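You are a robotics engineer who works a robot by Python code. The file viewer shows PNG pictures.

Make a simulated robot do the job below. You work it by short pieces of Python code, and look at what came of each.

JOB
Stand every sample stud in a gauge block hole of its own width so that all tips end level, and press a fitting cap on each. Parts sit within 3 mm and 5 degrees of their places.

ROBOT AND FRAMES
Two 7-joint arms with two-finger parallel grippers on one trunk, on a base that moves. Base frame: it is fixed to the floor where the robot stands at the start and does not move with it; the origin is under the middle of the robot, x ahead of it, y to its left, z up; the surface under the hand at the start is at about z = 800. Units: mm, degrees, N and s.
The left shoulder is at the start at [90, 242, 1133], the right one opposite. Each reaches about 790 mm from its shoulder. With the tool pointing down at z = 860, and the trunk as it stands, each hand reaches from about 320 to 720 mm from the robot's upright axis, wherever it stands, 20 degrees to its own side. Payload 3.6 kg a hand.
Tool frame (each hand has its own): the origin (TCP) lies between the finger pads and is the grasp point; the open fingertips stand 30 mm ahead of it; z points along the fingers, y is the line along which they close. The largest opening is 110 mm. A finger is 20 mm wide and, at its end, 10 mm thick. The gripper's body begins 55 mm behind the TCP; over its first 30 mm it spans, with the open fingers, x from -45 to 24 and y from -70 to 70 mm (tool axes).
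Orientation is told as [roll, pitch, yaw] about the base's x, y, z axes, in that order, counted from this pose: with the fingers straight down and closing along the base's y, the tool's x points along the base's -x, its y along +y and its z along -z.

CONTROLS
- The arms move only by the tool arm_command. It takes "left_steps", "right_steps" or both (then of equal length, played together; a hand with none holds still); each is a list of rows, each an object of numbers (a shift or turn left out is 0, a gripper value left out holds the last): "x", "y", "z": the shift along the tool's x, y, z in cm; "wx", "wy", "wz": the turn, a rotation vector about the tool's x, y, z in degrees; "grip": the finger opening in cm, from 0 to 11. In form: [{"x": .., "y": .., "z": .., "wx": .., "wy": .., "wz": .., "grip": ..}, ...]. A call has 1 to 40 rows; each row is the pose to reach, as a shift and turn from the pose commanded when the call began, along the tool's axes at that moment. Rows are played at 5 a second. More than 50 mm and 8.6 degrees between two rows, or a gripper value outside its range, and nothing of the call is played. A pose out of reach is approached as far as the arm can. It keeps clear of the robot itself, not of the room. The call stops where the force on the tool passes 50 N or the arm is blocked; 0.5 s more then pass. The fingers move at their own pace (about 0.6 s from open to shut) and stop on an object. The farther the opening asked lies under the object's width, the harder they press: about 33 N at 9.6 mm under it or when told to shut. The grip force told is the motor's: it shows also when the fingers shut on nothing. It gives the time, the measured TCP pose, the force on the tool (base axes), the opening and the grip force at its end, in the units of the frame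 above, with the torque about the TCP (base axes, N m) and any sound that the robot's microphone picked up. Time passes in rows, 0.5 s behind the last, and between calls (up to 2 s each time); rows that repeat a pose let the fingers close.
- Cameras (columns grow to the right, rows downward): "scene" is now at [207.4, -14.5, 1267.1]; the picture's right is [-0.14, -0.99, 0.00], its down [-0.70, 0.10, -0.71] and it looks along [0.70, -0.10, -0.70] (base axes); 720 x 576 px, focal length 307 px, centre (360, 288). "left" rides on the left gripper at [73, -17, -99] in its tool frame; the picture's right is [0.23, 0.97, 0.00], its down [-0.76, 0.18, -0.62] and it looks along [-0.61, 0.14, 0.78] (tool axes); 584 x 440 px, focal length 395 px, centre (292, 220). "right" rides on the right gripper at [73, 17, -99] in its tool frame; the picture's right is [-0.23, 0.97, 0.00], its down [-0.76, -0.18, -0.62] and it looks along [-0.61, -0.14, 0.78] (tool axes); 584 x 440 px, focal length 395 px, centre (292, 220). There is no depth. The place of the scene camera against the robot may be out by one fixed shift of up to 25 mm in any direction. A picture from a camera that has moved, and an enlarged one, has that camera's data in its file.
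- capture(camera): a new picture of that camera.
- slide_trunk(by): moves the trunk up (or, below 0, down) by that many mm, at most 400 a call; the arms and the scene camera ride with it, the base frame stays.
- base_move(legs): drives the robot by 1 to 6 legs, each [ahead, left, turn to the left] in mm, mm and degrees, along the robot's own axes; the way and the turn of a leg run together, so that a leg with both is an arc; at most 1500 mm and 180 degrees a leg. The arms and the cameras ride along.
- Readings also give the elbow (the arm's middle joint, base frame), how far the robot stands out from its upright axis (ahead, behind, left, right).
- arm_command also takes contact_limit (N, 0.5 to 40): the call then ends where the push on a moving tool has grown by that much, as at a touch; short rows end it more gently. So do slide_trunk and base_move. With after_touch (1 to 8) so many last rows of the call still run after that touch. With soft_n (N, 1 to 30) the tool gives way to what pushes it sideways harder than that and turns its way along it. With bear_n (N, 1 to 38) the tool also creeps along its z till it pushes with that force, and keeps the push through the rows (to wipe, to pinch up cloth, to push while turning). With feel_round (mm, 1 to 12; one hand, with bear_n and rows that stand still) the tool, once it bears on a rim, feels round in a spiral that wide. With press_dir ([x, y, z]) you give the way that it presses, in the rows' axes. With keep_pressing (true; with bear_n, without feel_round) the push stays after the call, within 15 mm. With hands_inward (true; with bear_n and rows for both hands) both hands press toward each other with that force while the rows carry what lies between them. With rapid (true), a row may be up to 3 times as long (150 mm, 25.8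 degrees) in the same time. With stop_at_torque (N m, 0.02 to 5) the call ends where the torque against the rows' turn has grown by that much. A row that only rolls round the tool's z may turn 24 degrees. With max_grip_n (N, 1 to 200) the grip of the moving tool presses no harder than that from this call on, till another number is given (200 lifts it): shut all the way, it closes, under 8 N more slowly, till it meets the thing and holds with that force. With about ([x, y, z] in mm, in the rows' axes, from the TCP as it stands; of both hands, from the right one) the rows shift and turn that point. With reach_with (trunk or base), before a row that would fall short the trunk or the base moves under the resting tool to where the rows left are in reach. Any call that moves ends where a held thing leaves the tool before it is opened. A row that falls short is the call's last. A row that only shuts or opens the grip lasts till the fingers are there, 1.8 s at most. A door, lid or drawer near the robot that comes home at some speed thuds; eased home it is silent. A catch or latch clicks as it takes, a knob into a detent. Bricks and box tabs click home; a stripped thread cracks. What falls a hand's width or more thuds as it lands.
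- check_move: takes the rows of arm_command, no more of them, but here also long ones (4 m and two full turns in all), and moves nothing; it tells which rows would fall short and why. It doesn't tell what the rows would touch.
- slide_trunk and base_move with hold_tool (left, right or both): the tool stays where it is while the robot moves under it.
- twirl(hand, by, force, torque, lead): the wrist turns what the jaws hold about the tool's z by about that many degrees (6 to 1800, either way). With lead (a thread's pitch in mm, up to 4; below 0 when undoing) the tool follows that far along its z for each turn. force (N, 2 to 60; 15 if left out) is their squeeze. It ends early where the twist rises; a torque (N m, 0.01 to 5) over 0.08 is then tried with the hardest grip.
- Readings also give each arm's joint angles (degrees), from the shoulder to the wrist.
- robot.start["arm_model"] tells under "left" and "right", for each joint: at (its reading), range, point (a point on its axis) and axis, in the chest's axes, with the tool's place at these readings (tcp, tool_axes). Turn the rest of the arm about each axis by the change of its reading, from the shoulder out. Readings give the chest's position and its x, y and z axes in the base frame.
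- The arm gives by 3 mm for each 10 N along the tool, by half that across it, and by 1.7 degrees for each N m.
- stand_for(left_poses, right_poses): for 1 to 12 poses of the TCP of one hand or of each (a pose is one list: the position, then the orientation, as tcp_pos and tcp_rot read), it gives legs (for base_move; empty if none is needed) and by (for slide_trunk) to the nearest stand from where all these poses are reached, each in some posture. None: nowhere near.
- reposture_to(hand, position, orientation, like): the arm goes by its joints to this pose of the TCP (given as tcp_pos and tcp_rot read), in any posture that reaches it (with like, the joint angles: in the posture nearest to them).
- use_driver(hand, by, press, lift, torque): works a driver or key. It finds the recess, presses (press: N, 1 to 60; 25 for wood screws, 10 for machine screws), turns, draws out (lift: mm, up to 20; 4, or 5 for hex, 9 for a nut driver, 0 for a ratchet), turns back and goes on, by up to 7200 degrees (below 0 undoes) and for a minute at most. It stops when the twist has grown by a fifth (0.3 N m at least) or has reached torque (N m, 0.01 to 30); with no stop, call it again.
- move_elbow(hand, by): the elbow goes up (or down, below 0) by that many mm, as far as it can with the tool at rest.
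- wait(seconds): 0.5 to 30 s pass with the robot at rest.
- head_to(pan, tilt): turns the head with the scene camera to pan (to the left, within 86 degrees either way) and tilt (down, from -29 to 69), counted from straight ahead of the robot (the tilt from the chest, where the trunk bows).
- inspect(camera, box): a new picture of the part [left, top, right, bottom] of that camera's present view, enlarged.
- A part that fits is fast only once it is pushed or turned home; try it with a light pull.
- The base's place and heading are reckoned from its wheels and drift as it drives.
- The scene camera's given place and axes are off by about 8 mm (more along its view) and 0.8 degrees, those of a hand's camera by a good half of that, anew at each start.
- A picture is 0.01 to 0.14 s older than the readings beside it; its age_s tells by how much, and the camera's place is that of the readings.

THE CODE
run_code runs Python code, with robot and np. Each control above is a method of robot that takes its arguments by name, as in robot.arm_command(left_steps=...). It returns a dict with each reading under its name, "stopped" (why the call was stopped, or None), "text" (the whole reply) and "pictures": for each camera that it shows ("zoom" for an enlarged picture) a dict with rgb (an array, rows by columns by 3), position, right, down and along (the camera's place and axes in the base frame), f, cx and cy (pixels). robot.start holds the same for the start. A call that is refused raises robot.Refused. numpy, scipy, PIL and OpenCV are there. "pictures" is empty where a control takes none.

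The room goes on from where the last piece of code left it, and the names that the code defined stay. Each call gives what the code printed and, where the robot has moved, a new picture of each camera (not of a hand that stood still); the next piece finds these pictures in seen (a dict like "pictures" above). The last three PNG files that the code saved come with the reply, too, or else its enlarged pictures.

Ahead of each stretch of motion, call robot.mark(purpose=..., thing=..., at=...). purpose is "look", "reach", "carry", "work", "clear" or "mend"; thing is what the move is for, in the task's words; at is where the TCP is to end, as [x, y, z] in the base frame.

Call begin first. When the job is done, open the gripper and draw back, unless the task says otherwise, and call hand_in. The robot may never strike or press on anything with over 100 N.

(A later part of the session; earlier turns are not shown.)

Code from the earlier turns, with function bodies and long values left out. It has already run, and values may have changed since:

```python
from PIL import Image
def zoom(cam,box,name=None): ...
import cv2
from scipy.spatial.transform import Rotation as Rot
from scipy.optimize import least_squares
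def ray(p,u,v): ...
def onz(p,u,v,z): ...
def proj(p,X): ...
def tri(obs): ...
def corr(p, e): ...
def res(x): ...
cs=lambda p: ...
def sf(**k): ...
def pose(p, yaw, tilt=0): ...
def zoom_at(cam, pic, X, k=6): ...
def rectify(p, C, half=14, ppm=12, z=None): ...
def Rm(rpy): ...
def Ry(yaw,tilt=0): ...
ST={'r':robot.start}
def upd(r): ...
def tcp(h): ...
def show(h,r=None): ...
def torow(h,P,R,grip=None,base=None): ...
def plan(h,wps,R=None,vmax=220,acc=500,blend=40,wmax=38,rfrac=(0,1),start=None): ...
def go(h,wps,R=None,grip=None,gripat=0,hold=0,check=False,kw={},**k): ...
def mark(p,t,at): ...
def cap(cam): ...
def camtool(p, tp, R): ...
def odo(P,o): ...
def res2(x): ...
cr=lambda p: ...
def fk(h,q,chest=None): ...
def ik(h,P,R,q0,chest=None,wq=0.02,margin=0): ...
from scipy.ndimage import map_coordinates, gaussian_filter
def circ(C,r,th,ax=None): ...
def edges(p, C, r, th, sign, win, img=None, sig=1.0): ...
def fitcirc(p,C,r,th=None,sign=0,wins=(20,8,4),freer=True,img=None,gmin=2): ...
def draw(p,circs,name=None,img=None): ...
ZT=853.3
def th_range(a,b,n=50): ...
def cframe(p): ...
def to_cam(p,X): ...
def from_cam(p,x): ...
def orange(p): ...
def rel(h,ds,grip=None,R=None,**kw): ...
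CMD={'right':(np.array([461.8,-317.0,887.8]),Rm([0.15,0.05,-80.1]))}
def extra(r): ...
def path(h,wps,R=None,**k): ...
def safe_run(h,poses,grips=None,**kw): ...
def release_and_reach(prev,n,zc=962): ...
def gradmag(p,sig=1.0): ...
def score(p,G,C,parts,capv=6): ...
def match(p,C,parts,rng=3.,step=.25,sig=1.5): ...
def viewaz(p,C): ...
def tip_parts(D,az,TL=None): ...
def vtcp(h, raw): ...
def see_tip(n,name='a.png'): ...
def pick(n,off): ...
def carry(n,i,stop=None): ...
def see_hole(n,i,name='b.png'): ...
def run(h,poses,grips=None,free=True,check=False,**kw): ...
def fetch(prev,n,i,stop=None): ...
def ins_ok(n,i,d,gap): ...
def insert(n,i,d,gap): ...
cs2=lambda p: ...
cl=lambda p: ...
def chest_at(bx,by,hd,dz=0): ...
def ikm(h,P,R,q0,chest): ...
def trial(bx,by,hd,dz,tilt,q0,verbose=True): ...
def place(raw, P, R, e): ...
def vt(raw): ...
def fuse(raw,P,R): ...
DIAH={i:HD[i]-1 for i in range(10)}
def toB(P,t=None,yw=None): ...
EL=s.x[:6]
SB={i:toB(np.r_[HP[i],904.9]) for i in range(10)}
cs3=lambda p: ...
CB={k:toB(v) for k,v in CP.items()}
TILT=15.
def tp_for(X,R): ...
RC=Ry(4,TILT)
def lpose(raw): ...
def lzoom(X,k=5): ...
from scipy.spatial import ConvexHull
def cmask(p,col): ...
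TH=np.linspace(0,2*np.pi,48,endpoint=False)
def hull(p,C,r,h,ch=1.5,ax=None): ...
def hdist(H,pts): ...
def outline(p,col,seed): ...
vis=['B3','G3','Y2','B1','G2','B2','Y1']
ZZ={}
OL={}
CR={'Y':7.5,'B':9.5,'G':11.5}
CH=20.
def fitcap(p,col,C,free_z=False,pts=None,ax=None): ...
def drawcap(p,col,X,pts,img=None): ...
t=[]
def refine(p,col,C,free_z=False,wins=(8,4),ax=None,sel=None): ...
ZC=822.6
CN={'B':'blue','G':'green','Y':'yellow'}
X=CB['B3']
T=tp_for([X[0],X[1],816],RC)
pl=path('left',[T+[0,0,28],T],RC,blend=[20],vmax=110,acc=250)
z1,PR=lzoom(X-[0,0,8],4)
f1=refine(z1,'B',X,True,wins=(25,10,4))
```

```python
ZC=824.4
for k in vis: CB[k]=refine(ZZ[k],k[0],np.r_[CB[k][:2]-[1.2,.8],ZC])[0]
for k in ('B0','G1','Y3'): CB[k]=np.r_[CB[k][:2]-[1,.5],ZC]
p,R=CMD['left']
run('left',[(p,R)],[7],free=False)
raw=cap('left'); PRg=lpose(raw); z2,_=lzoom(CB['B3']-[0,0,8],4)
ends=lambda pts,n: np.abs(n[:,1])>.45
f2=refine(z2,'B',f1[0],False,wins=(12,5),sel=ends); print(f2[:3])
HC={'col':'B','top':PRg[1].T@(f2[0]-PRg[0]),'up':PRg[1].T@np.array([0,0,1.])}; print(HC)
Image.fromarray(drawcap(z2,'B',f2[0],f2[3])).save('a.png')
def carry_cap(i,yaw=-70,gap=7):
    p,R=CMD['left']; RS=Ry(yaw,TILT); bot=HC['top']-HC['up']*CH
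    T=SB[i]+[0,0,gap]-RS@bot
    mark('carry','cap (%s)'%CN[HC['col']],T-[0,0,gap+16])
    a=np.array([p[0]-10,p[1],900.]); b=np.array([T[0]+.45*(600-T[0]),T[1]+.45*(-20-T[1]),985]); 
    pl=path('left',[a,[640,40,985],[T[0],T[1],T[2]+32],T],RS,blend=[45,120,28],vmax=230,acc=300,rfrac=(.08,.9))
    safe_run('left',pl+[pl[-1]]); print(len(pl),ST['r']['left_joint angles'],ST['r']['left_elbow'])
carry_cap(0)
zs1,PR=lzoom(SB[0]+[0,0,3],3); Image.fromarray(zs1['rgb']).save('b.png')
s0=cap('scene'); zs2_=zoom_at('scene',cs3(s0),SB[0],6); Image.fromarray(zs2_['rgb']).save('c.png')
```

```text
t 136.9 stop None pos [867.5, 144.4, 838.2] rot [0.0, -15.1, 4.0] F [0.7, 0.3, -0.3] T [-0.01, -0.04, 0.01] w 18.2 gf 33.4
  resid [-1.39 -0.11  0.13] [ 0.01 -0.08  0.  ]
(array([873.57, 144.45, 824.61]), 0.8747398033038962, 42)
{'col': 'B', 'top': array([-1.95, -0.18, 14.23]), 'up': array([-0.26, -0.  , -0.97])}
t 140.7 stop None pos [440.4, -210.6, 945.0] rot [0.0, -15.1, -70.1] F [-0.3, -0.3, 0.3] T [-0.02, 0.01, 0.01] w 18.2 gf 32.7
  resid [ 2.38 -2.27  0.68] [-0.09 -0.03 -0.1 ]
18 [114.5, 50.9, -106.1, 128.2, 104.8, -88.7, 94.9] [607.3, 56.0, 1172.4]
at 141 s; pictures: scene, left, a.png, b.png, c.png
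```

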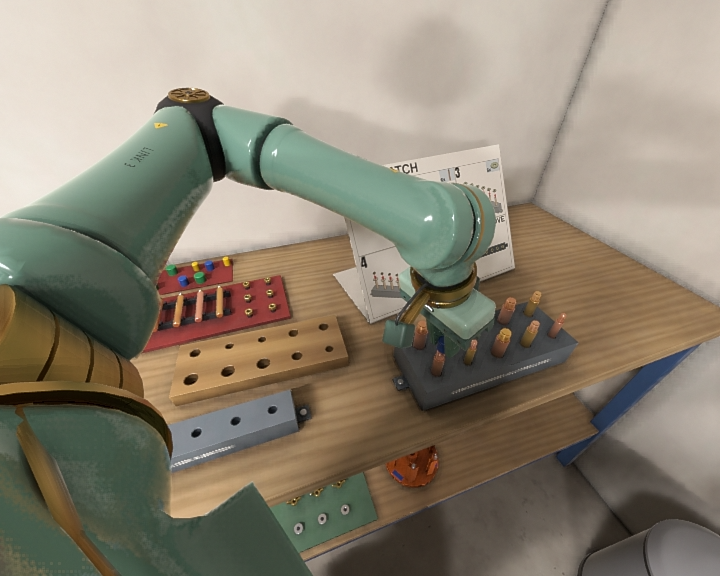

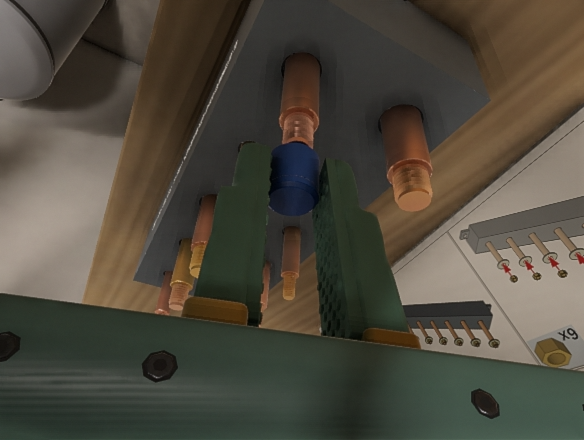

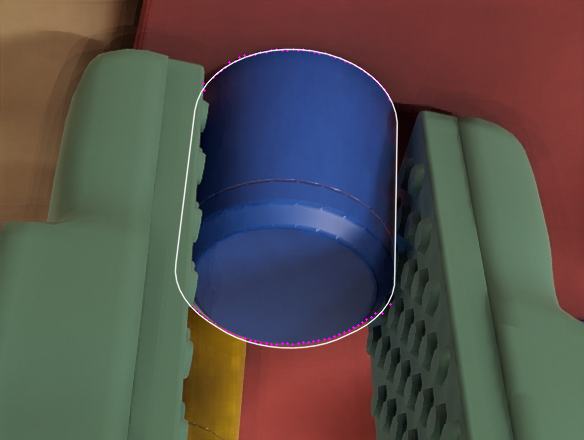

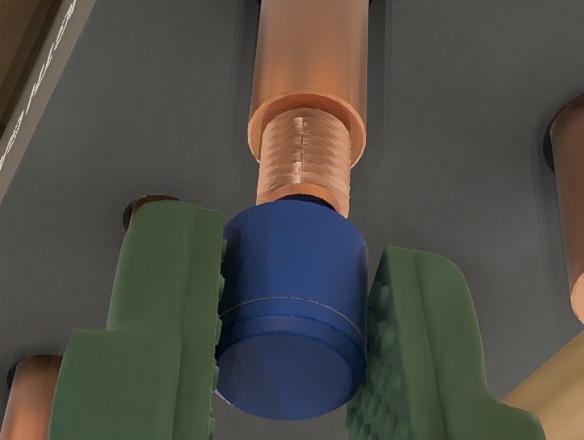

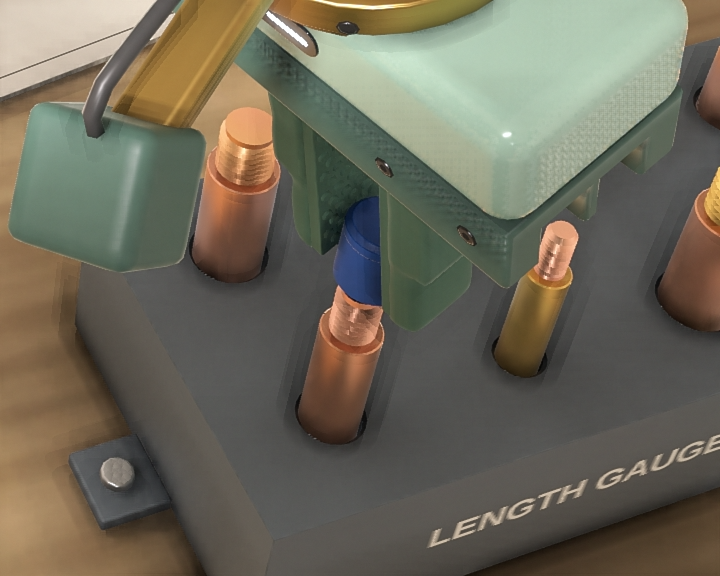

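```python
raw=cap('left'); PRh=lpose(raw); full=place(raw,*PRh,EL); print(PRh[0])
ZTB=ZT-0.4
def lz(X,k=6): return place(zoom_at('left',full,X,k),*PRh,EL)
def lum(p): return np.log(p['rgb'].astype(float).mean(2)+10)*50
def hole_rim(i,k=6):
    C=np.r_[SB[i][:2],ZTB-1]; z=lz(C,k); az=viewaz(z,C)
    return z,C,az
t=[]
res_={}
for i in (0,5):
    D=DIAH[i]; C=SB[i]-[0,0,17]; z=lz(C+[0,0,5],6); az=viewaz(z,C)
    parts=[(0,D/2,th_range(az+95,az+265,50)),(1,D/2-1,th_range(az+95,az+265,50)),(1,D/2-2,th_range(az+95,az+265,30))]
    C1,sc_=match(z,C,parts,rng=4,step=.33); print(i,'shoulder',C1,sc_)
    t.append(draw(z,[(C1,D/2,(255,255,255)),(C1+[0,0,1],D/2-1,(0,255,0)),(C1+[0,0,17],D/2-3,(0,0,255)),(C1+[0,0,16],D/2-2,(0,255,255))]))
    z2_,C,az=hole_rim(i); C=np.r_[C1[:2],C[2]]
    t.append(draw(z2_,[(C,D/2+.35,(255,255,255)),(C+[0,0,1],D/2+1.35,(0,255,0))]))
Image.fromarray(np.vstack([np.hstack(t[:2]),np.hstack(t[2:])])).save('a.png')
```

```text
[ 439.4  -210.03  944.65]
0 shoulder [ 443.5  -216.52  887.08] 0.4626102230525493
5 shoulder [ 501.59 -212.05  887.08] 0.47580055124905335
at 141 s; pictures: a.png
```

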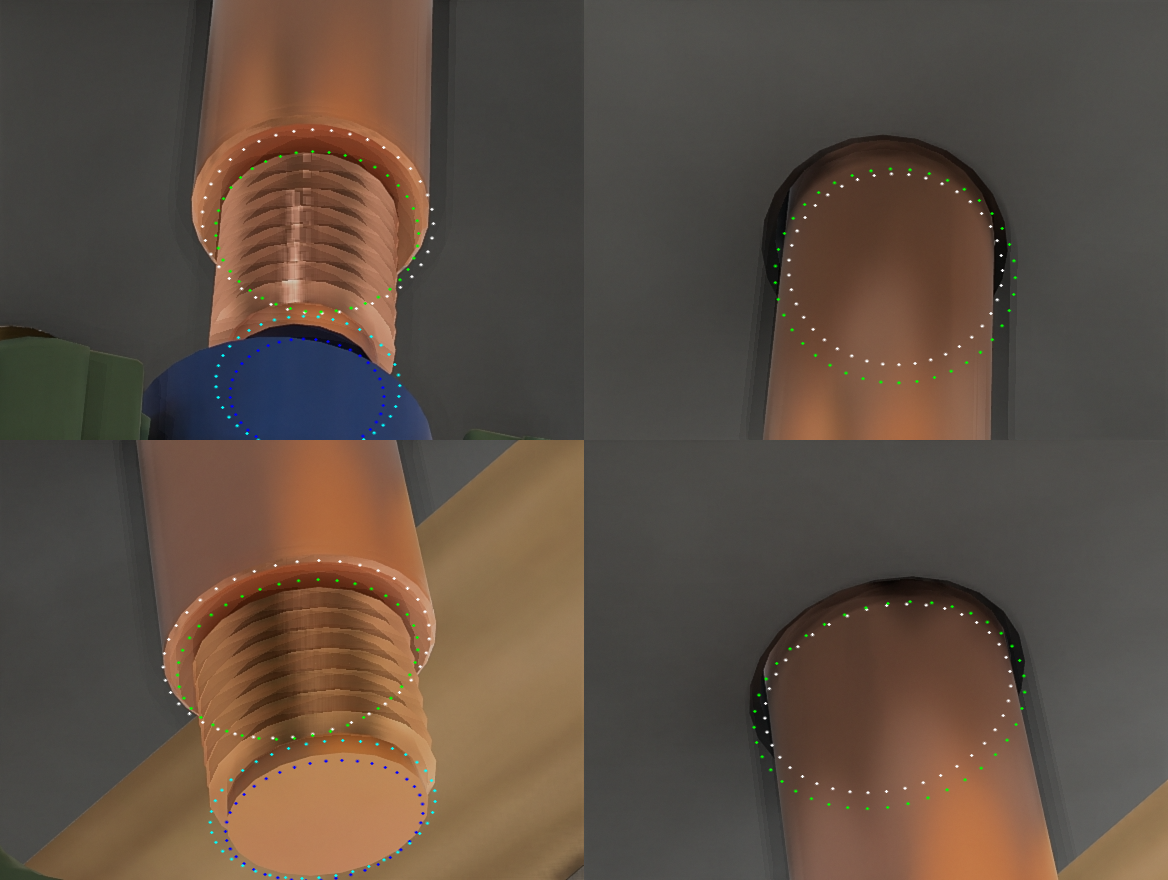

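```python
ZH={i:lz(np.r_[SB[i][:2]+[3,-2],ZTB+3],6) for i in (0,5)}
for zt in (852,853,854,855):
    o={}
    for i in (0,5):
        z=ZH[i]; C=np.r_[SB[i][:2]+[2,-1],zt]; az=viewaz(z,C)
        o[i]=fitcirc(z,C,DIAH[i]/2+1.35,th=th_range(az+95,az+265,70),sign=1,wins=(22,8,3),freer=False,img=np.log(z['rgb'][...,2].astype(float)+5)*60,gmin=1)
    print(zt,o[0],o[5],np.linalg.norm(o[0][0]-o[5][0]))
t=[draw(ZH[i],[(o[i][0],o[i][1],(0,255,0))]) for i in (0,5)]
zt5=lz(SB[5]+[2,-2,-8],6); zt0=lz(SB[0]+[2,-2,-8],6)
Image.fromarray(np.hstack(t)).save('a.png')
Image.fromarray(np.hstack([zt0['rgb'],zt5['rgb']])).resize((1752,660),Image.BICUBIC).save('b.png')
```

```text
852 (array([ 441.59, -215.2 ,  852.  ]), 9.35, 0.03842336250022527, 70) (array([ 500.19, -210.84,  852.  ]), 11.35, 0.05013041872789881, 70) 58.76606795368374
853 (array([ 441.3 , -214.71,  853.  ]), 9.35, 0.019787398497636666, 70) (array([ 499.58, -210.37,  853.  ]), 11.35, 0.04054149748620173, 70) 58.4427496925288
854 (array([ 441.01, -214.22,  854.  ]), 9.35, 0.018722290992415402, 70) (array([ 498.97, -209.9 ,  854.  ]), 11.35, 0.02355187035553552, 70) 58.11767979859144
855 (array([ 440.73, -213.73,  855.  ]), 9.35, 0.020640736030572704, 70) (array([ 498.36, -209.43,  855.  ]), 11.35, 0.03709584172222691, 70) 57.79508885313721
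at 141 s; pictures: a.png, b.png
```

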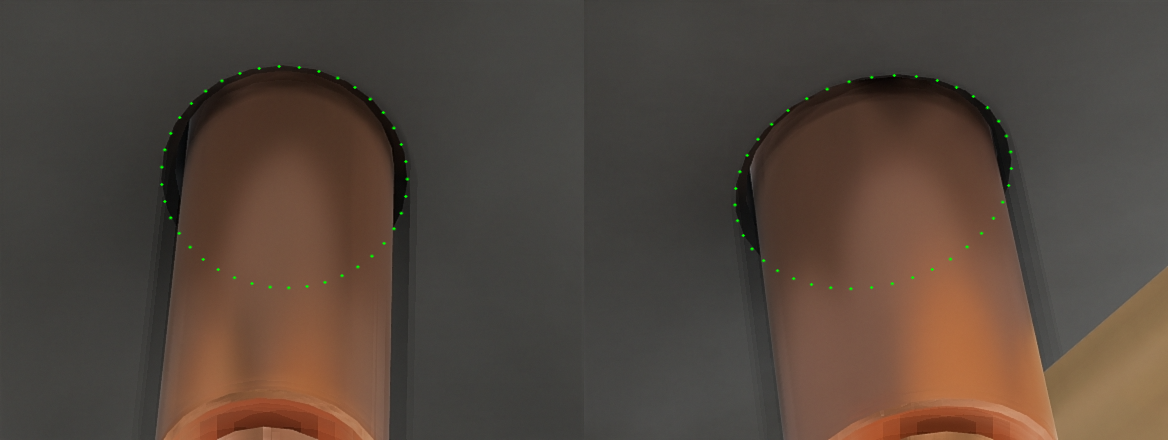

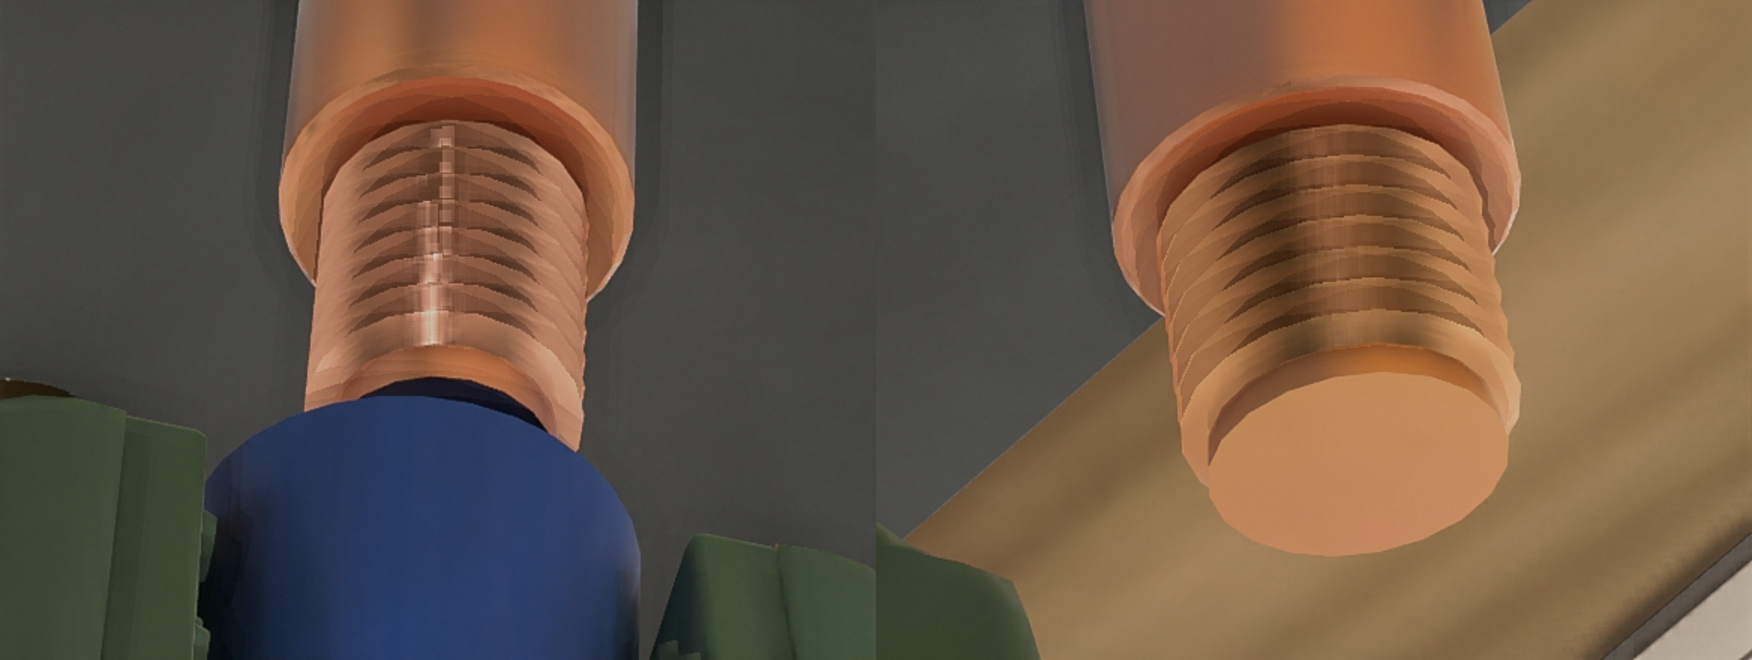

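```python
Z0=854.1; ZP=Z0+52
f5=fitcirc(zt5,[499,-209.9,ZP],7,sign=0,wins=(25,8,3),freer=True); print('tip5',f5)
for zz in (905,905.5,906.5): print(zz,fitcirc(zt5,np.r_[f5[0][:2],zz],7,sign=0,wins=(12,5,3),freer=True)[:3])
az=viewaz(zt5,f5[0]); G=gradmag(zt5,1.2)
print('shoulder',[(TL,round(score(zt5,G,f5[0],[(-TL,10,np.r_[th_range(az+50,az+90,15),th_range(az-90,az-50,15)])]),2)) for TL in np.arange(15,19,.25)])
print('chamf',[(TL,round(score(zt5,G,f5[0],[(-TL,8,th_range(az+110,az+250,40))]),2)) for TL in np.arange(.5,3,.25)])
az=viewaz(zt0,SB[0]); f0=fitcirc(zt0,[441,-214.2,ZP],5,th=th_range(az+150,az+215,30),sign=1,wins=(12,5,3),freer=False,img=orange(zt0)); print('tip0 near arc',f0)
im5=draw(zt5,[(f5[0],f5[1],(0,0,255)),(f5[0]-[0,0,17],10,(255,255,255)),(f5[0]-[0,0,1.5],8,(0,255,255))])
C=np.array([441,-214.2,ZP]); im0=draw(zt0,[(C,5,(0,255,0)),(C-[0,0,17],8,(255,255,255)),(C-[0,0,1.5],6,(0,255,255))])
Image.fromarray(np.hstack([im0,im5])).resize((1752,660),Image.BICUBIC).save('a.png')
topW=PRh[0]+PRh[1]@HC['top']; upW=PRh[1]@HC['up']; print('cap top',topW,upW)
zc1=lz(topW-[0,0,10],6)
fc=refine(zc1,'B',topW,False,wins=(12,5),sel=ends,ax=upW); print(fc[:3])
Image.fromarray(drawcap(zc1,'B',fc[0],fc[3])).save('b.png')
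```

```text
tip5 (array([ 499.22, -209.81,  906.1 ]), np.float64(6.951366022593086), 0.02323121472982015, 90)
905 (array([ 500.32, -210.66,  905.  ]), np.float64(7.020106345503309), 0.023853914575566293)
905.5 (array([ 499.82, -210.28,  905.5 ]), np.float64(6.989244707845593), 0.023543632422555305)
906.5 (array([ 498.82, -209.5 ,  906.5 ]), np.float64(6.92677931750882), 0.02291988493625796)
shoulder [(np.float64(15.0), np.float64(0.13)), (np.float64(15.25), np.float64(0.15)), (np.float64(15.5), np.float64(0.21)), (np.float64(15.75), np.float64(0.29)), (np.float64(16.0), np.float64(0.45)), (np.float64(16.25), np.float64(0.69)), (np.float64(16.5), np.float64(0.74)), (np.float64(16.75), np.float64(0.65)), (np.float64(17.0), np.float64(0.63)), (np.float64(17.25), np.float64(0.55)), (np.float64(17.5), np.float64(0.46)), (np.float64(17.75), np.float64(0.44)), (np.float64(18.0), np.float64(0.42)), (np.float64(18.25), np.float64(0.39)), (np.float64(18.5), np.float64(0.37)), (np.float64(18.75), np.float64(0.37))]
chamf [(np.float64(0.5), np.float64(0.33)), (np.float64(0.75), np.float64(0.35)), (np.float64(1.0), np.float64(0.27)), (np.float64(1.25), np.float64(0.23)), (np.float64(1.5), np.float64(0.3)), (np.float64(1.75), np.float64(0.24)), (np.float64(2.0), np.float64(0.27)), (np.float64(2.25), np.float64(0.27)), (np.float64(2.5), np.float64(0.18)), (np.float64(2.75), np.float64(0.47))]
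tip0 near arc (array([ 441.52, -214.22,  906.1 ]), 5, 0.020939049657364706, 30)
cap top [ 441.13 -215.34  931.41] [-0. -0.  1.]
(array([ 440.83, -214.77,  931.41]), 0.5273347692793777, 30)
at 141 s; pictures: a.png, b.png
```

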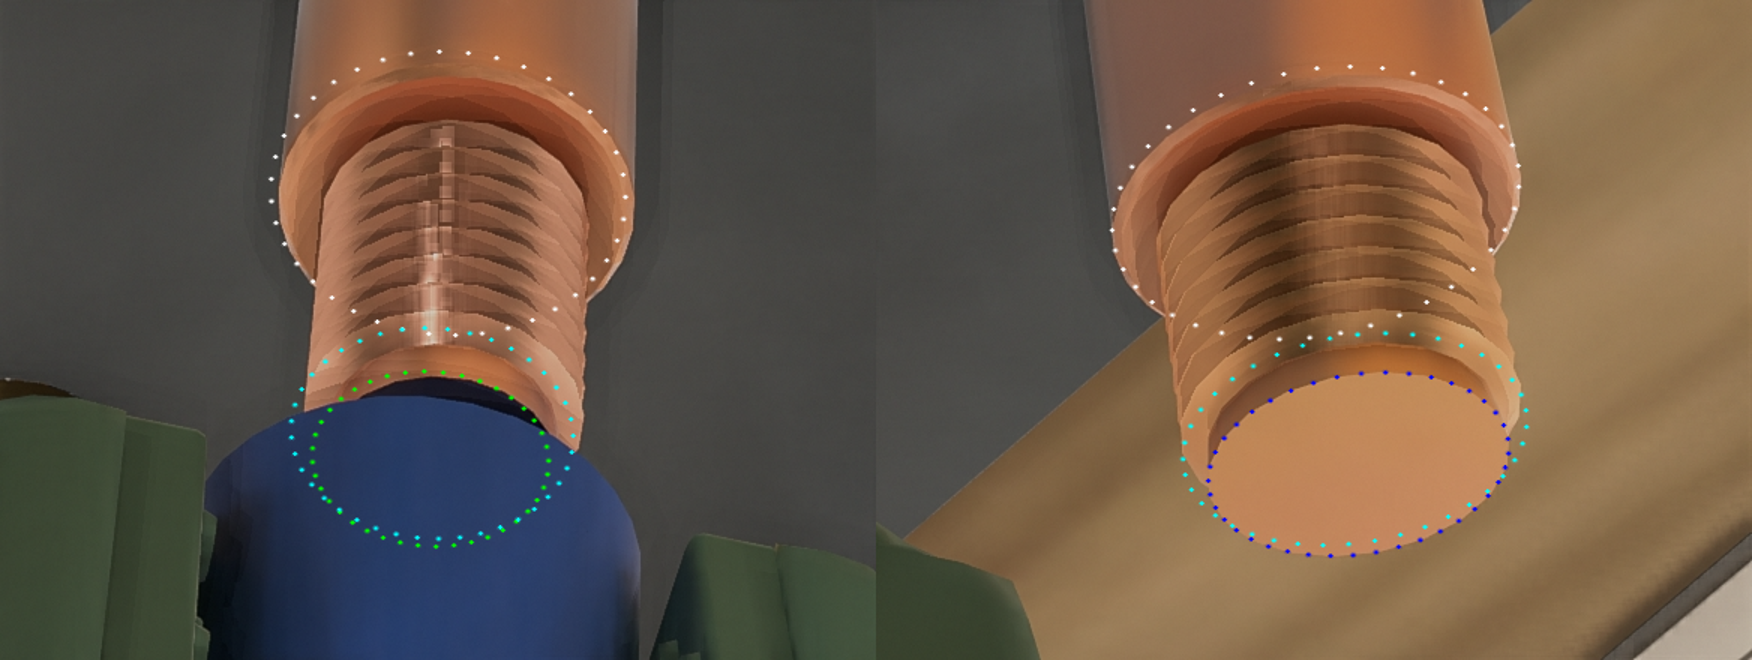

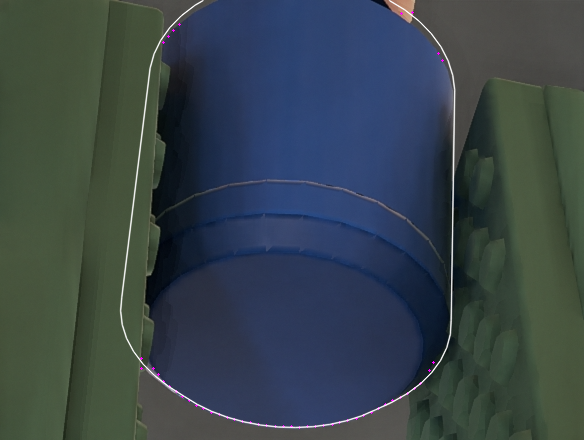

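```python
zc1=lz(topW-[0,0,10],4.5)
for dz in (-2,-1,0,1,2):
    o_=zc1['position']; C=o_+(topW-o_)*(topW[2]+dz-o_[2])/(topW[2]-o_[2])
    fc=refine(zc1,'B',C,False,wins=(12,5),sel=ends,ax=upW); print(dz,fc[:3])
    if dz==0: Image.fromarray(drawcap(zc1,'B',fc[0],fc[3])).save('b.png'); fc0=fc
# scene camera, tied to the gauge
q=cs3(zs2_)
HPB={i:np.array([441.0,-214.25])+Rot.from_euler('z',4.26,degrees=True).apply([58.1*(i//5),-58.1*(i%5),0])[:2] for i in range(10)}
so_={}
for i,uv in ((5,(249,127)),(1,(560,233))):
    C=onz(q,*uv,ZP); so_[i]=fitcirc(q,C,DIAH[i]/2-3,sign=0,wins=(5,3),freer=False)[0]; print(i,so_[i][:2]-HPB[i])
sh=np.r_[np.mean([so_[i][:2]-HPB[i] for i in so_],0),0]
im=q['rgb'].copy()
for dz,col in ((-2,(255,0,0)),(0,(255,255,255)),(2,(0,255,0))):
    o_=zc1['position']; C=o_+(fc0[0]-o_)*(topW[2]+dz-o_[2])/(topW[2]-o_[2])
    H,uv=hull(q,C+sh,9.5,20); V=uv[H.vertices]
    big=cv2.resize(q['rgb'][180:460,270:430],None,fx=3,fy=3,interpolation=cv2.INTER_CUBIC)
    cv2.polylines(big,[np.round((V-[270,180])*3*16).astype(np.int32)],True,col,1,cv2.LINE_AA,4)
    for Cc,rr in ((np.array([441.5,-214.2,ZP-16.5]),8),(np.array([441.0,-214.25,Z0]),9.35)):
        for u,v in proj(q,circ(Cc+sh,rr,TH)): cv2.circle(big,(int((u-270)*3),int((v-180)*3)),1,(255,255,0),-1)
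    im=big if dz==-2 else np.hstack([im,big])
Image.fromarray(im).save('a.png')
```

```text
-2 (array([ 442.18, -216.9 ,  929.41]), 0.8576638982737848, 45)
-1 (array([ 441.51, -216.03,  930.41]), 0.6744192528716582, 52)
0 (array([ 440.84, -214.74,  931.41]), 0.8149930513397408, 37)
1 (array([ 440.1 , -213.65,  932.41]), 0.4943958482074109, 42)
2 (array([ 439.27, -212.98,  933.41]), 2.123766446264483, 25)
5 [-2.71  0.93]
1 [-3.42  1.71]
at 141 s; pictures: b.png, a.png
```

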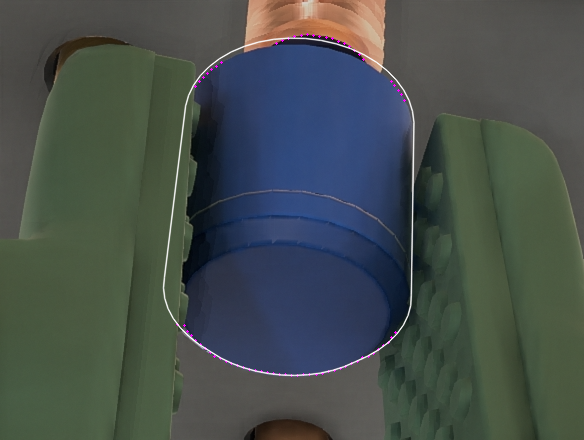

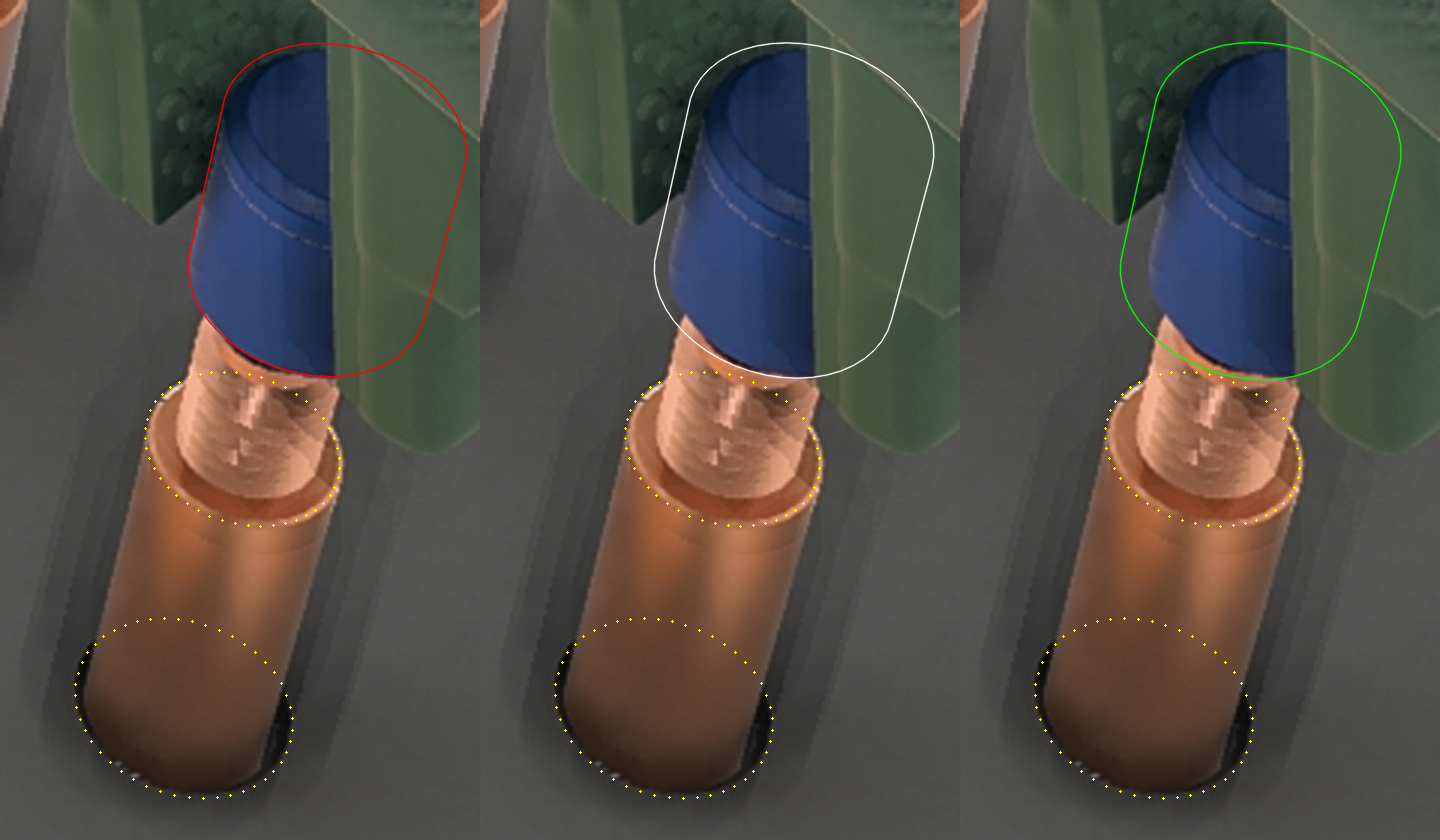

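```python
def colness(p,col):
    im=gaussian_filter(p['rgb'].astype(float),(.8,.8,0)); R_,G_,B_=im[...,0],im[...,1],im[...,2]
    return {'B':B_-np.maximum(R_,G_),'G':G_-np.maximum(R_,B_),'Y':np.minimum(R_,G_)-B_}[col]
def sil_pts(p,img,C,r,h,w,ax=None,gmin=1.0,n_=200):
    H,uv=hull(p,C,r,h,ax=ax); V=uv[H.vertices]; V=np.vstack([V,V[:1]]); s=np.r_[0,np.cumsum(np.linalg.norm(np.diff(V,axis=0),axis=1))]
    ss=np.linspace(0,s[-1],n_,endpoint=False); Q=np.stack([np.interp(ss,s,V[:,j]) for j in (0,1)],1)
    n=H.equations[(Q@H.equations[:,:2].T+H.equations[:,2]).argmax(1),:2]
    t=np.arange(-w,w+.01,.25); S=Q[:,None]+t[None,:,None]*n[:,None]
    Vv=map_coordinates(img,[S[...,1]-.5,S[...,0]-.5],order=1,mode='nearest'); g=-np.gradient(Vv,axis=1)*4
    k=g.argmax(1); pts=S[np.arange(len(Q)),k]; ok=(k>0)&(k<len(t)-1)&(g.max(1)>gmin)
    return pts[ok],n[ok]
qs=dict(q); 
# tie the scene picture to this very stud: hole rim and shoulder
az=viewaz(q,SB[0])
fr=fitcirc(q,np.array([441.0,-214.25,Z0])+sh,9.35,th=np.r_[th_range(az+80,az+130,20),th_range(az-130,az-80,20),th_range(az+130,az+230,20)],sign=1,wins=(4,3),freer=False,img=np.log(q['rgb'][...,2].astype(float)+5)*60,gmin=1)
print('scene rim shift',fr[0][:2]-[441.0,-214.25],sh)
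Cs,s_=match(q,np.array([441.5,-214.2,ZP-16.5])+sh,[(0,8,np.r_[th_range(az+40,az+95,20),th_range(az-95,az-40,20)]),(0,7.9,th_range(az+100,az+260,20))],rng=1,step=.1,sig=.8); print('scene shoulder shift',Cs[:2]-[441.5,-214.2],s_)
sh2=np.r_[Cs[:2]-[441.5,-214.2],0]; qs['position']=q['position']-sh2
x=np.array([442.2,-216.8,929.4,9.5,20.])
for w in (6,3):
    ph,nh=sil_pts(zc1,colness(zc1,'B'),x[:3],x[3],x[4],w*2,upW); ph=ph[nh[:,0]>-.8]
    ps,ns=sil_pts(qs,colness(qs,'B'),x[:3],x[3],x[4],w*.7,upW); ps=ps[ps[:,0]<378]
    f=lambda x:np.r_[hdist(hull(zc1,x[:3],x[3],x[4],ax=upW)[0],ph),hdist(hull(qs,x[:3],x[3],x[4],ax=upW)[0],ps)*2]
    s=least_squares(f,x,loss='cauchy',f_scale=.7); x=s.x; print(x,np.median(np.abs(s.fun)),len(ph),len(ps))
CR['B']=x[3]; CH=x[4]
a=drawcap(zc1,'B',x[:3],ph); b=drawcap(qs,'B',x[:3],ps)[180:400,250:450]
Image.fromarray(np.hstack([a,cv2.resize(b,None,fx=2,fy=2)])).save('a.png')
```

```text
scene rim shift [-2.65  1.18] [-3.06  1.32  0.  ]
scene shoulder shift [-2.79  0.94] 0.8066593277266588
[ 441.87 -216.76  929.91    9.38   21.18] 1.2516809396651922 139 88
[ 441.92 -216.82  929.86    9.38   21.22] 1.005370425344438 134 79
at 141 s; pictures: a.png
```

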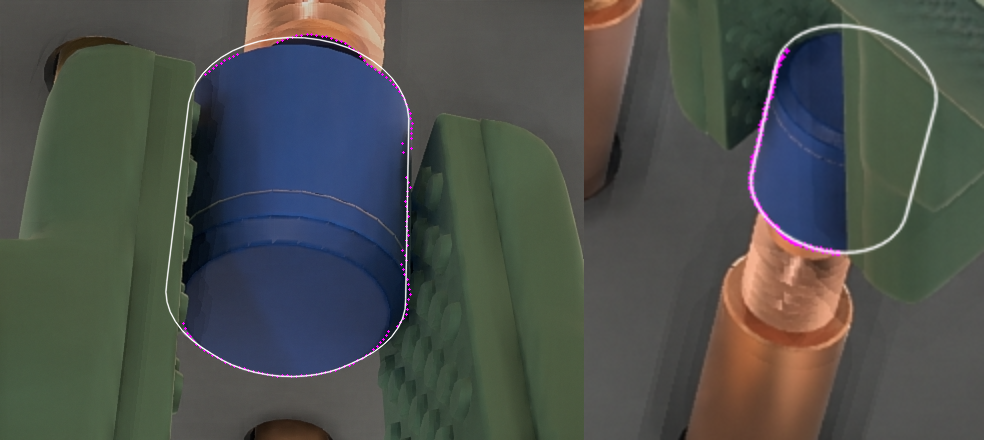

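```python
def colness(p,col):
    im=p['rgb'].astype(float); R_,G_,B_=im[...,0],im[...,1],im[...,2]
    v={'B':B_-np.maximum(R_,G_),'G':G_-np.maximum(R_,B_),'Y':np.minimum(R_,G_)-B_}[col]
    return gaussian_filter(np.clip(v,8 if col!='Y' else 0,None),.8)
x=np.array([442.2,-216.8,929.4,9.5,20.])
for w in (6,3,2):
    ph,nh=sil_pts(zc1,colness(zc1,'B'),x[:3],x[3],x[4],w*2,upW,gmin=1.5); ph=ph[np.abs(nh[:,1])>.5]
    ps,ns=sil_pts(qs,colness(qs,'B'),x[:3],x[3],x[4],w*.7,upW,gmin=2); ps=ps[ps[:,0]<378]
    f=lambda x:np.r_[hdist(hull(zc1,x[:3],x[3],x[4],ax=upW)[0],ph),hdist(hull(qs,x[:3],x[3],x[4],ax=upW)[0],ps)*2,(x[3]-9.55)*30]
    s=least_squares(f,x,loss='soft_l1',f_scale=.7); x=s.x; print(x,np.median(np.abs(s.fun)),len(ph),len(ps))
CR['B']=x[3]; CH=x[4]
a=drawcap(zc1,'B',x[:3],ph); b=drawcap(qs,'B',x[:3],ps)[180:400,250:450]
Image.fromarray(np.hstack([a,cv2.resize(b,None,fx=2,fy=2)])).save('a.png')
```

```text
[ 441.67 -216.54  930.24    9.16   20.79] 0.9580601032046019 103 82
[ 441.75 -216.68  930.06    9.24   20.68] 0.7983920875919011 98 77
[ 442.01 -217.04  929.6     9.4    20.48] 0.5965663650302986 96 62
at 141 s; pictures: a.png
```

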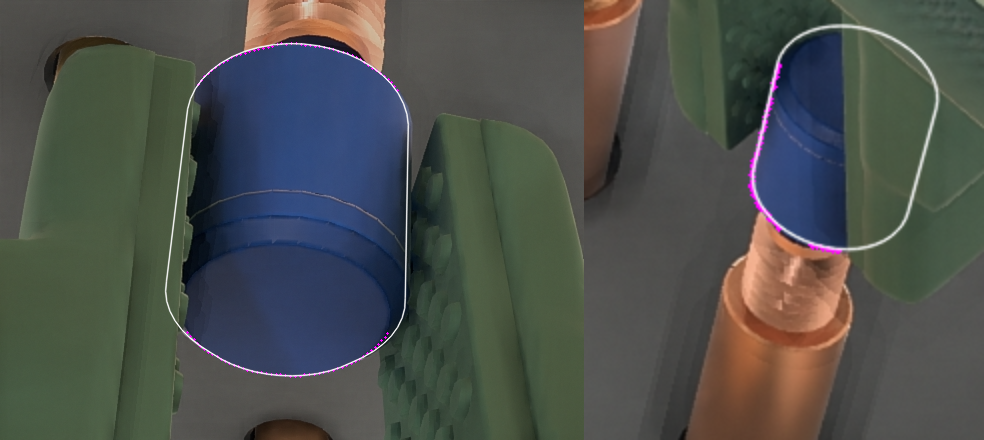

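```python
CR={'Y':7.6,'B':9.6,'G':11.6}; CH=20.
HC['top']=PRh[1].T@(np.array([442.1,-217.0,929.4])-PRh[0]); print(HC)
p,R=CMD['left']; d=np.array([-0.4,2.5,-1.0])
mark('work','cap (blue)',p+d-[0,0,18])
run('left',[(p+d*.6,R),(p+d,R)],free=False)
def see_stud(i,name='a.png'):
    global full,PRh
    raw=cap('left'); PRh=lpose(raw); full=place(raw,*PRh,EL)
    j=(i+5)%10; zs_={}; o={}
    for k in (i,j): zs_[k]=lz(np.r_[HPB[k],Z0+3],6)
    def rim(k,zt,C=None,wins=(22,8,3)):
        z=zs_[k]; C=np.r_[HPB[k],zt] if C is None else C; az=viewaz(z,C)
        return fitcirc(z,C,DIAH[k]/2+1.35,th=th_range(az+95,az+265,70),sign=1,wins=wins,freer=False,img=np.log(z['rgb'][...,2].astype(float)+5)*60,gmin=1)
    o={k:rim(k,Z0,wins=(30,12,5,3)) for k in (i,j)}
    sp=np.linalg.norm(o[i][0]-o[j][0]); cam=full['position']; zt=cam[2]-(cam[2]-Z0)*58.1/sp
    Hc=cam+(o[i][0]-cam)*58.1/sp
    print('rims',[(round(o[k][2],3),o[k][3]) for k in o],'spacing',round(sp,2),'hole',Hc)
    D=DIAH[i]; z=lz(Hc+[0,0,44],6); az=viewaz(z,Hc); C=Hc+[0,0,52]
    parts=[(-16.5,D/2,np.r_[th_range(az+45,az+95,25),th_range(az-95,az-45,25)]),(-22,D/2,np.r_[th_range(az+84,az+88,5),th_range(az-88,az-84,5)]),(0,D/2-3.03,th_range(az+150,az+210,12))]
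    Ct,s_=match(z,C,parts,rng=1.5,step=.15,sig=1.2)
    topW=PRh[0]+PRh[1]@HC['top']; bot=topW-PRh[1]@HC['up']*CH
    d=Ct-bot; print('tip',Ct,round(s_,2),'lean',(Ct-C)[:2],'cap bottom',bot,'d',d,'resid',PRh[0]-CMD['left'][0])
    a=draw(zs_[i],[(o[i][0],o[i][1],(0,255,0))]); b=draw(z,[(Ct,D/2-3,(0,255,0)),(Ct-[0,0,16.5],D/2,(255,255,255)),(bot,CR[HC['col']],(255,0,255))]); c=draw(zs_[j],[(o[j][0],o[j][1],(0,255,0))])
    Image.fromarray(np.hstack([a,b,c])).save(name); return d
d=see_stud(0)
zs2_=zoom_at('scene',cs3(cap('scene')),SB[0],6); Image.fromarray(zs2_['rgb'][150:460,230:480]).resize((750,930),Image.BICUBIC).save('c.png')
```

```text
{'col': 'B', 'top': array([-3.25,  0.16, 16.66]), 'up': array([-0.26, -0.  , -0.97])}
t 141.3 stop None pos [437.3, -208.0, 943.2] rot [0.0, -15.0, -70.1] F [0.6, 0.1, -0.2] T [0.01, 0.03, -0.01] w 18.2 gf 32.5
  resid [-0.79 -1.72 -0.25] [ 0.02  0.01 -0.08]
rims [(0.02, 70), (0.026, 70)] spacing 57.98 hole [ 440.56 -213.94  853.76]
tip [ 440.98 -213.9   905.76] 0.65 lean [0.41 0.04] cap bottom [ 440.11 -214.16  907.95] d [ 0.86  0.26 -2.19] resid [-0.69 -0.93 -0.25]
at 141 s; pictures: scene, a.png, c.png
```

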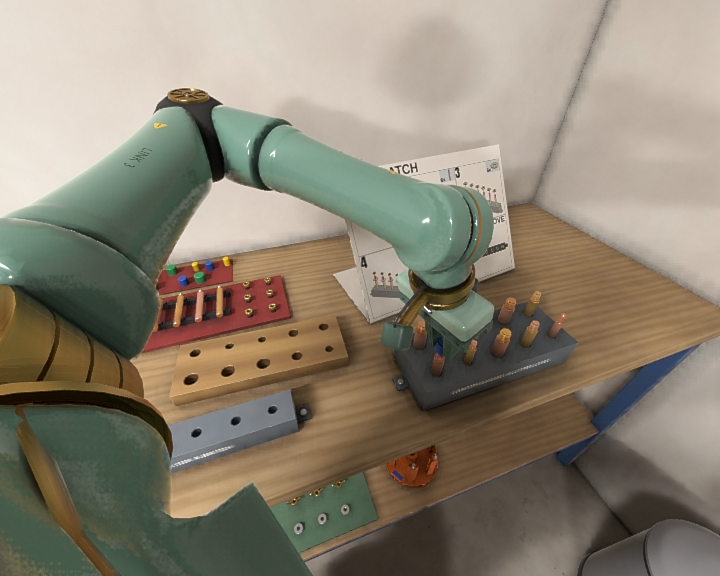

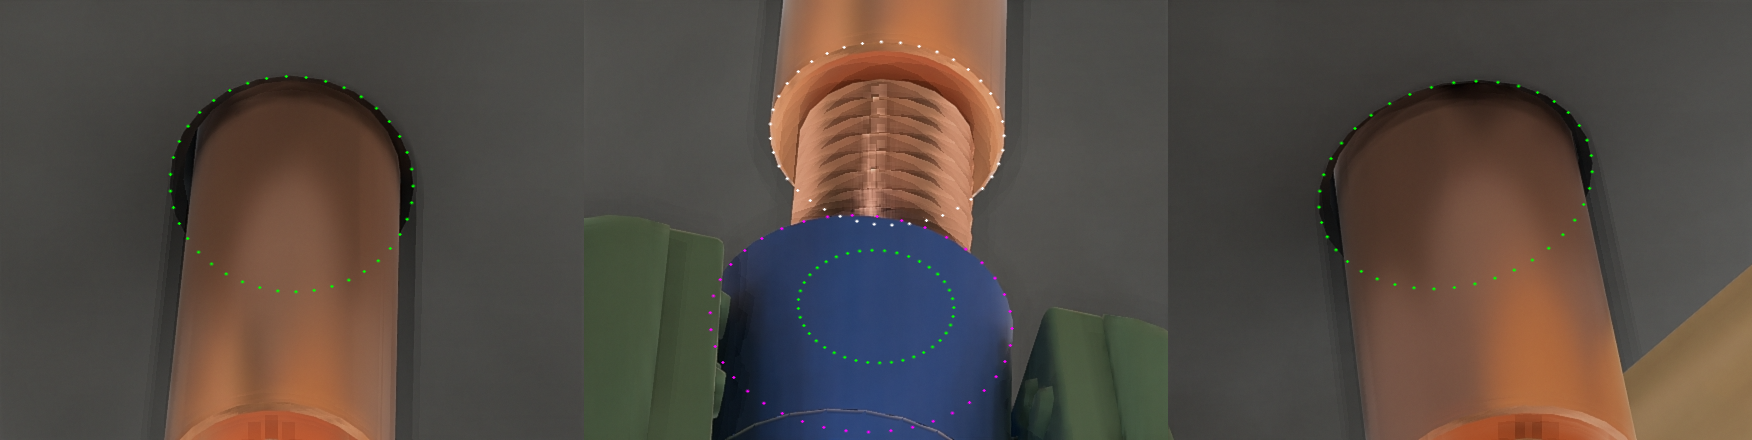

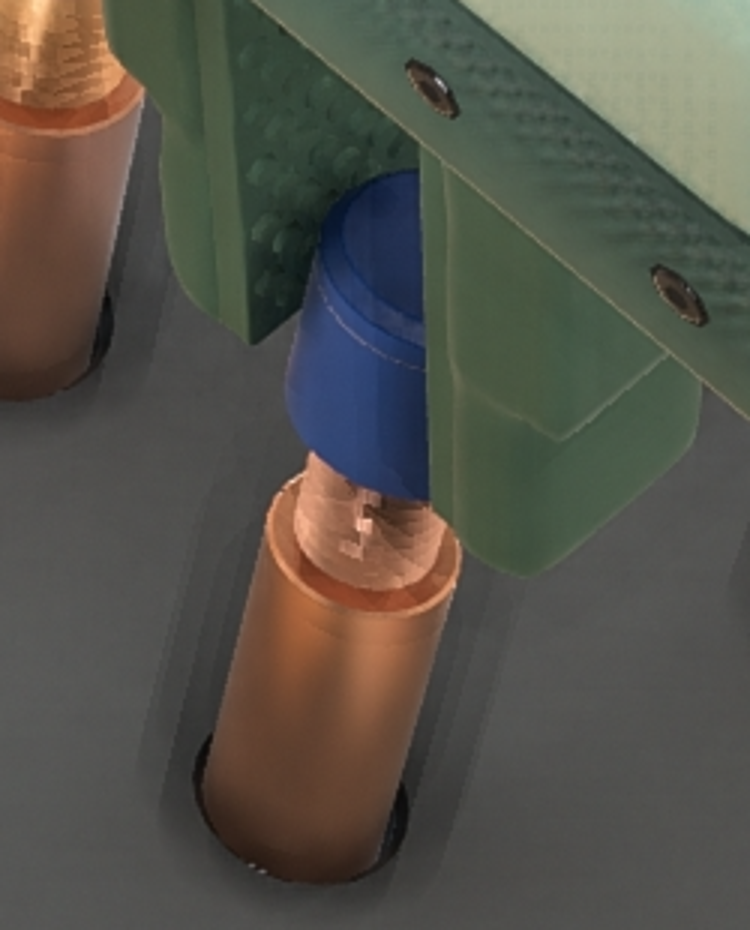

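```python
p,R=CMD['left']; zstart=PRh[0][2]
r=run('left',[(p+[.45,0,-z],R) for z in (1.5,3.5,6,9,12,15,17,19)],free=False,contact_limit=8)
print(r['text'].split('\n')[0:3])
def look_cap(i,name='a.png'):
    global full,PRh
    raw=cap('left'); PRh=lpose(raw); full=place(raw,*PRh,EL); z=lz(np.r_[HPB[i],Z0+42],3.2)
    s=zoom_at('scene',cs3(cap('scene')),np.r_[HPB[i],Z0+35],6)
    Image.fromarray(np.hstack([z['rgb'],cv2.resize(s['rgb'][138:438,210:510],(440,440),interpolation=cv2.INTER_CUBIC)])).save(name); print('fused',PRh[0])
look_cap(0); print('down',zstart-PRh[0][2])
```

```text
t 142.9 stop stopped in row 5 (left hand): the force on the tool changed by as much as was asked; the commanded pose now lies on the row's line, as far along as the tool got pos [438.6, -207.7, 937.1] rot [0.1, -15.0, -70.1] F [0.5, 0.6, 0.4] T [0.0, 0.01, 0.01] w 18.2 gf 32.9
  >> ["stopped in row 5 (left hand): the force on the tool changed by as much as was asked; the commanded pose now lies on the row's line, as far along as the tool got"]
  cmd reset
['t: 142.9', 'left_tcp_pos: [438.6, -207.7, 937.1]', 'left_tcp_rot: [0.1, -15.0, -70.1]']
fused [ 438.61 -207.7   937.31]
down 5.892727560450794
at 143 s; pictures: scene, left, a.png
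```

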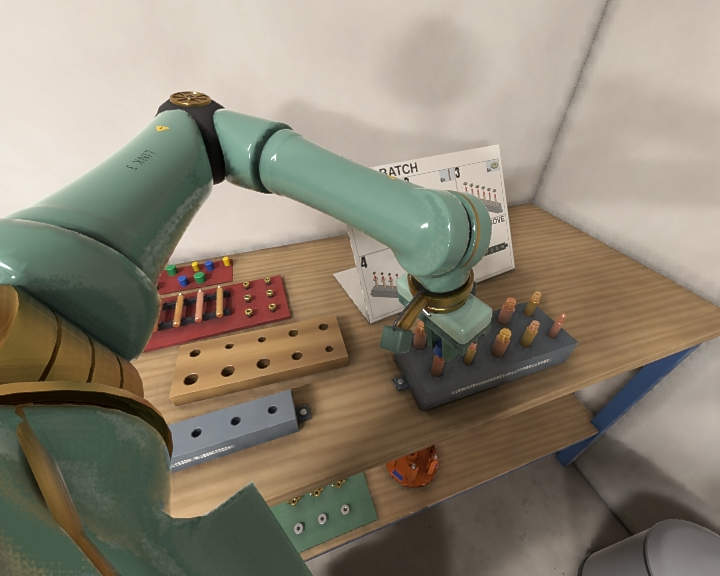

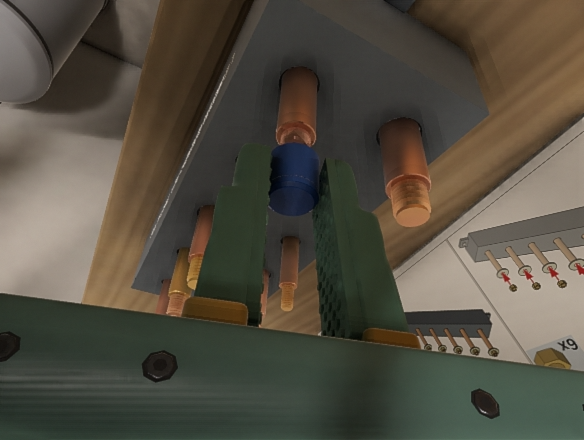

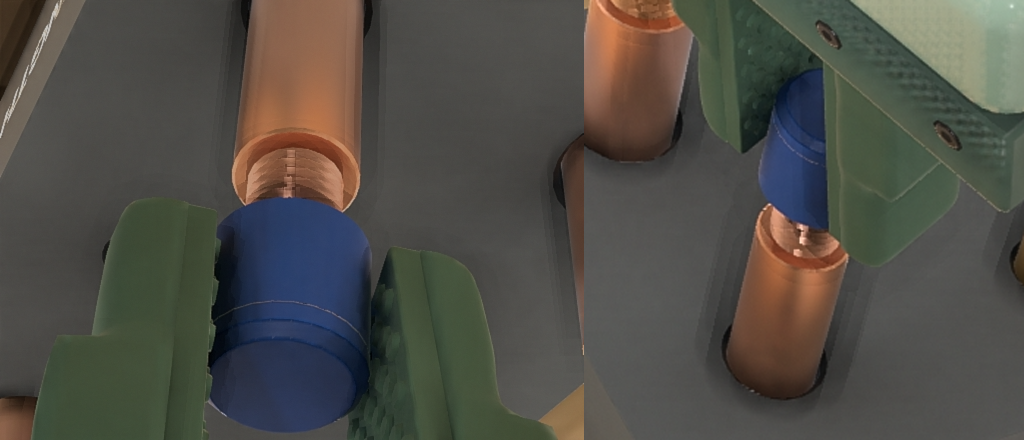

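```python
p,R=CMD['left']; pd=[float(v) for v in R.T@np.array([0,0,-1.])]
mark('work','cap (blue)',p-[0,0,12])
r=run('left',[(p,R)]*8,bear_n=20,press_dir=pd)
look_cap(0); print('down',zstart-PRh[0][2])
```

```text
t 144.7 stop None pos [438.5, -207.9, 924.1] rot [0.3, -15.9, -70.1] F [3.0, -0.9, 20.0] T [-0.05, -0.15, 0.01] w 18.2 gf 32.8
  >> ['heard: snap']
  cmd reset
fused [ 438.31 -207.8   924.47]
down 18.73152131118286
at 145 s; pictures: scene, left, a.png
```

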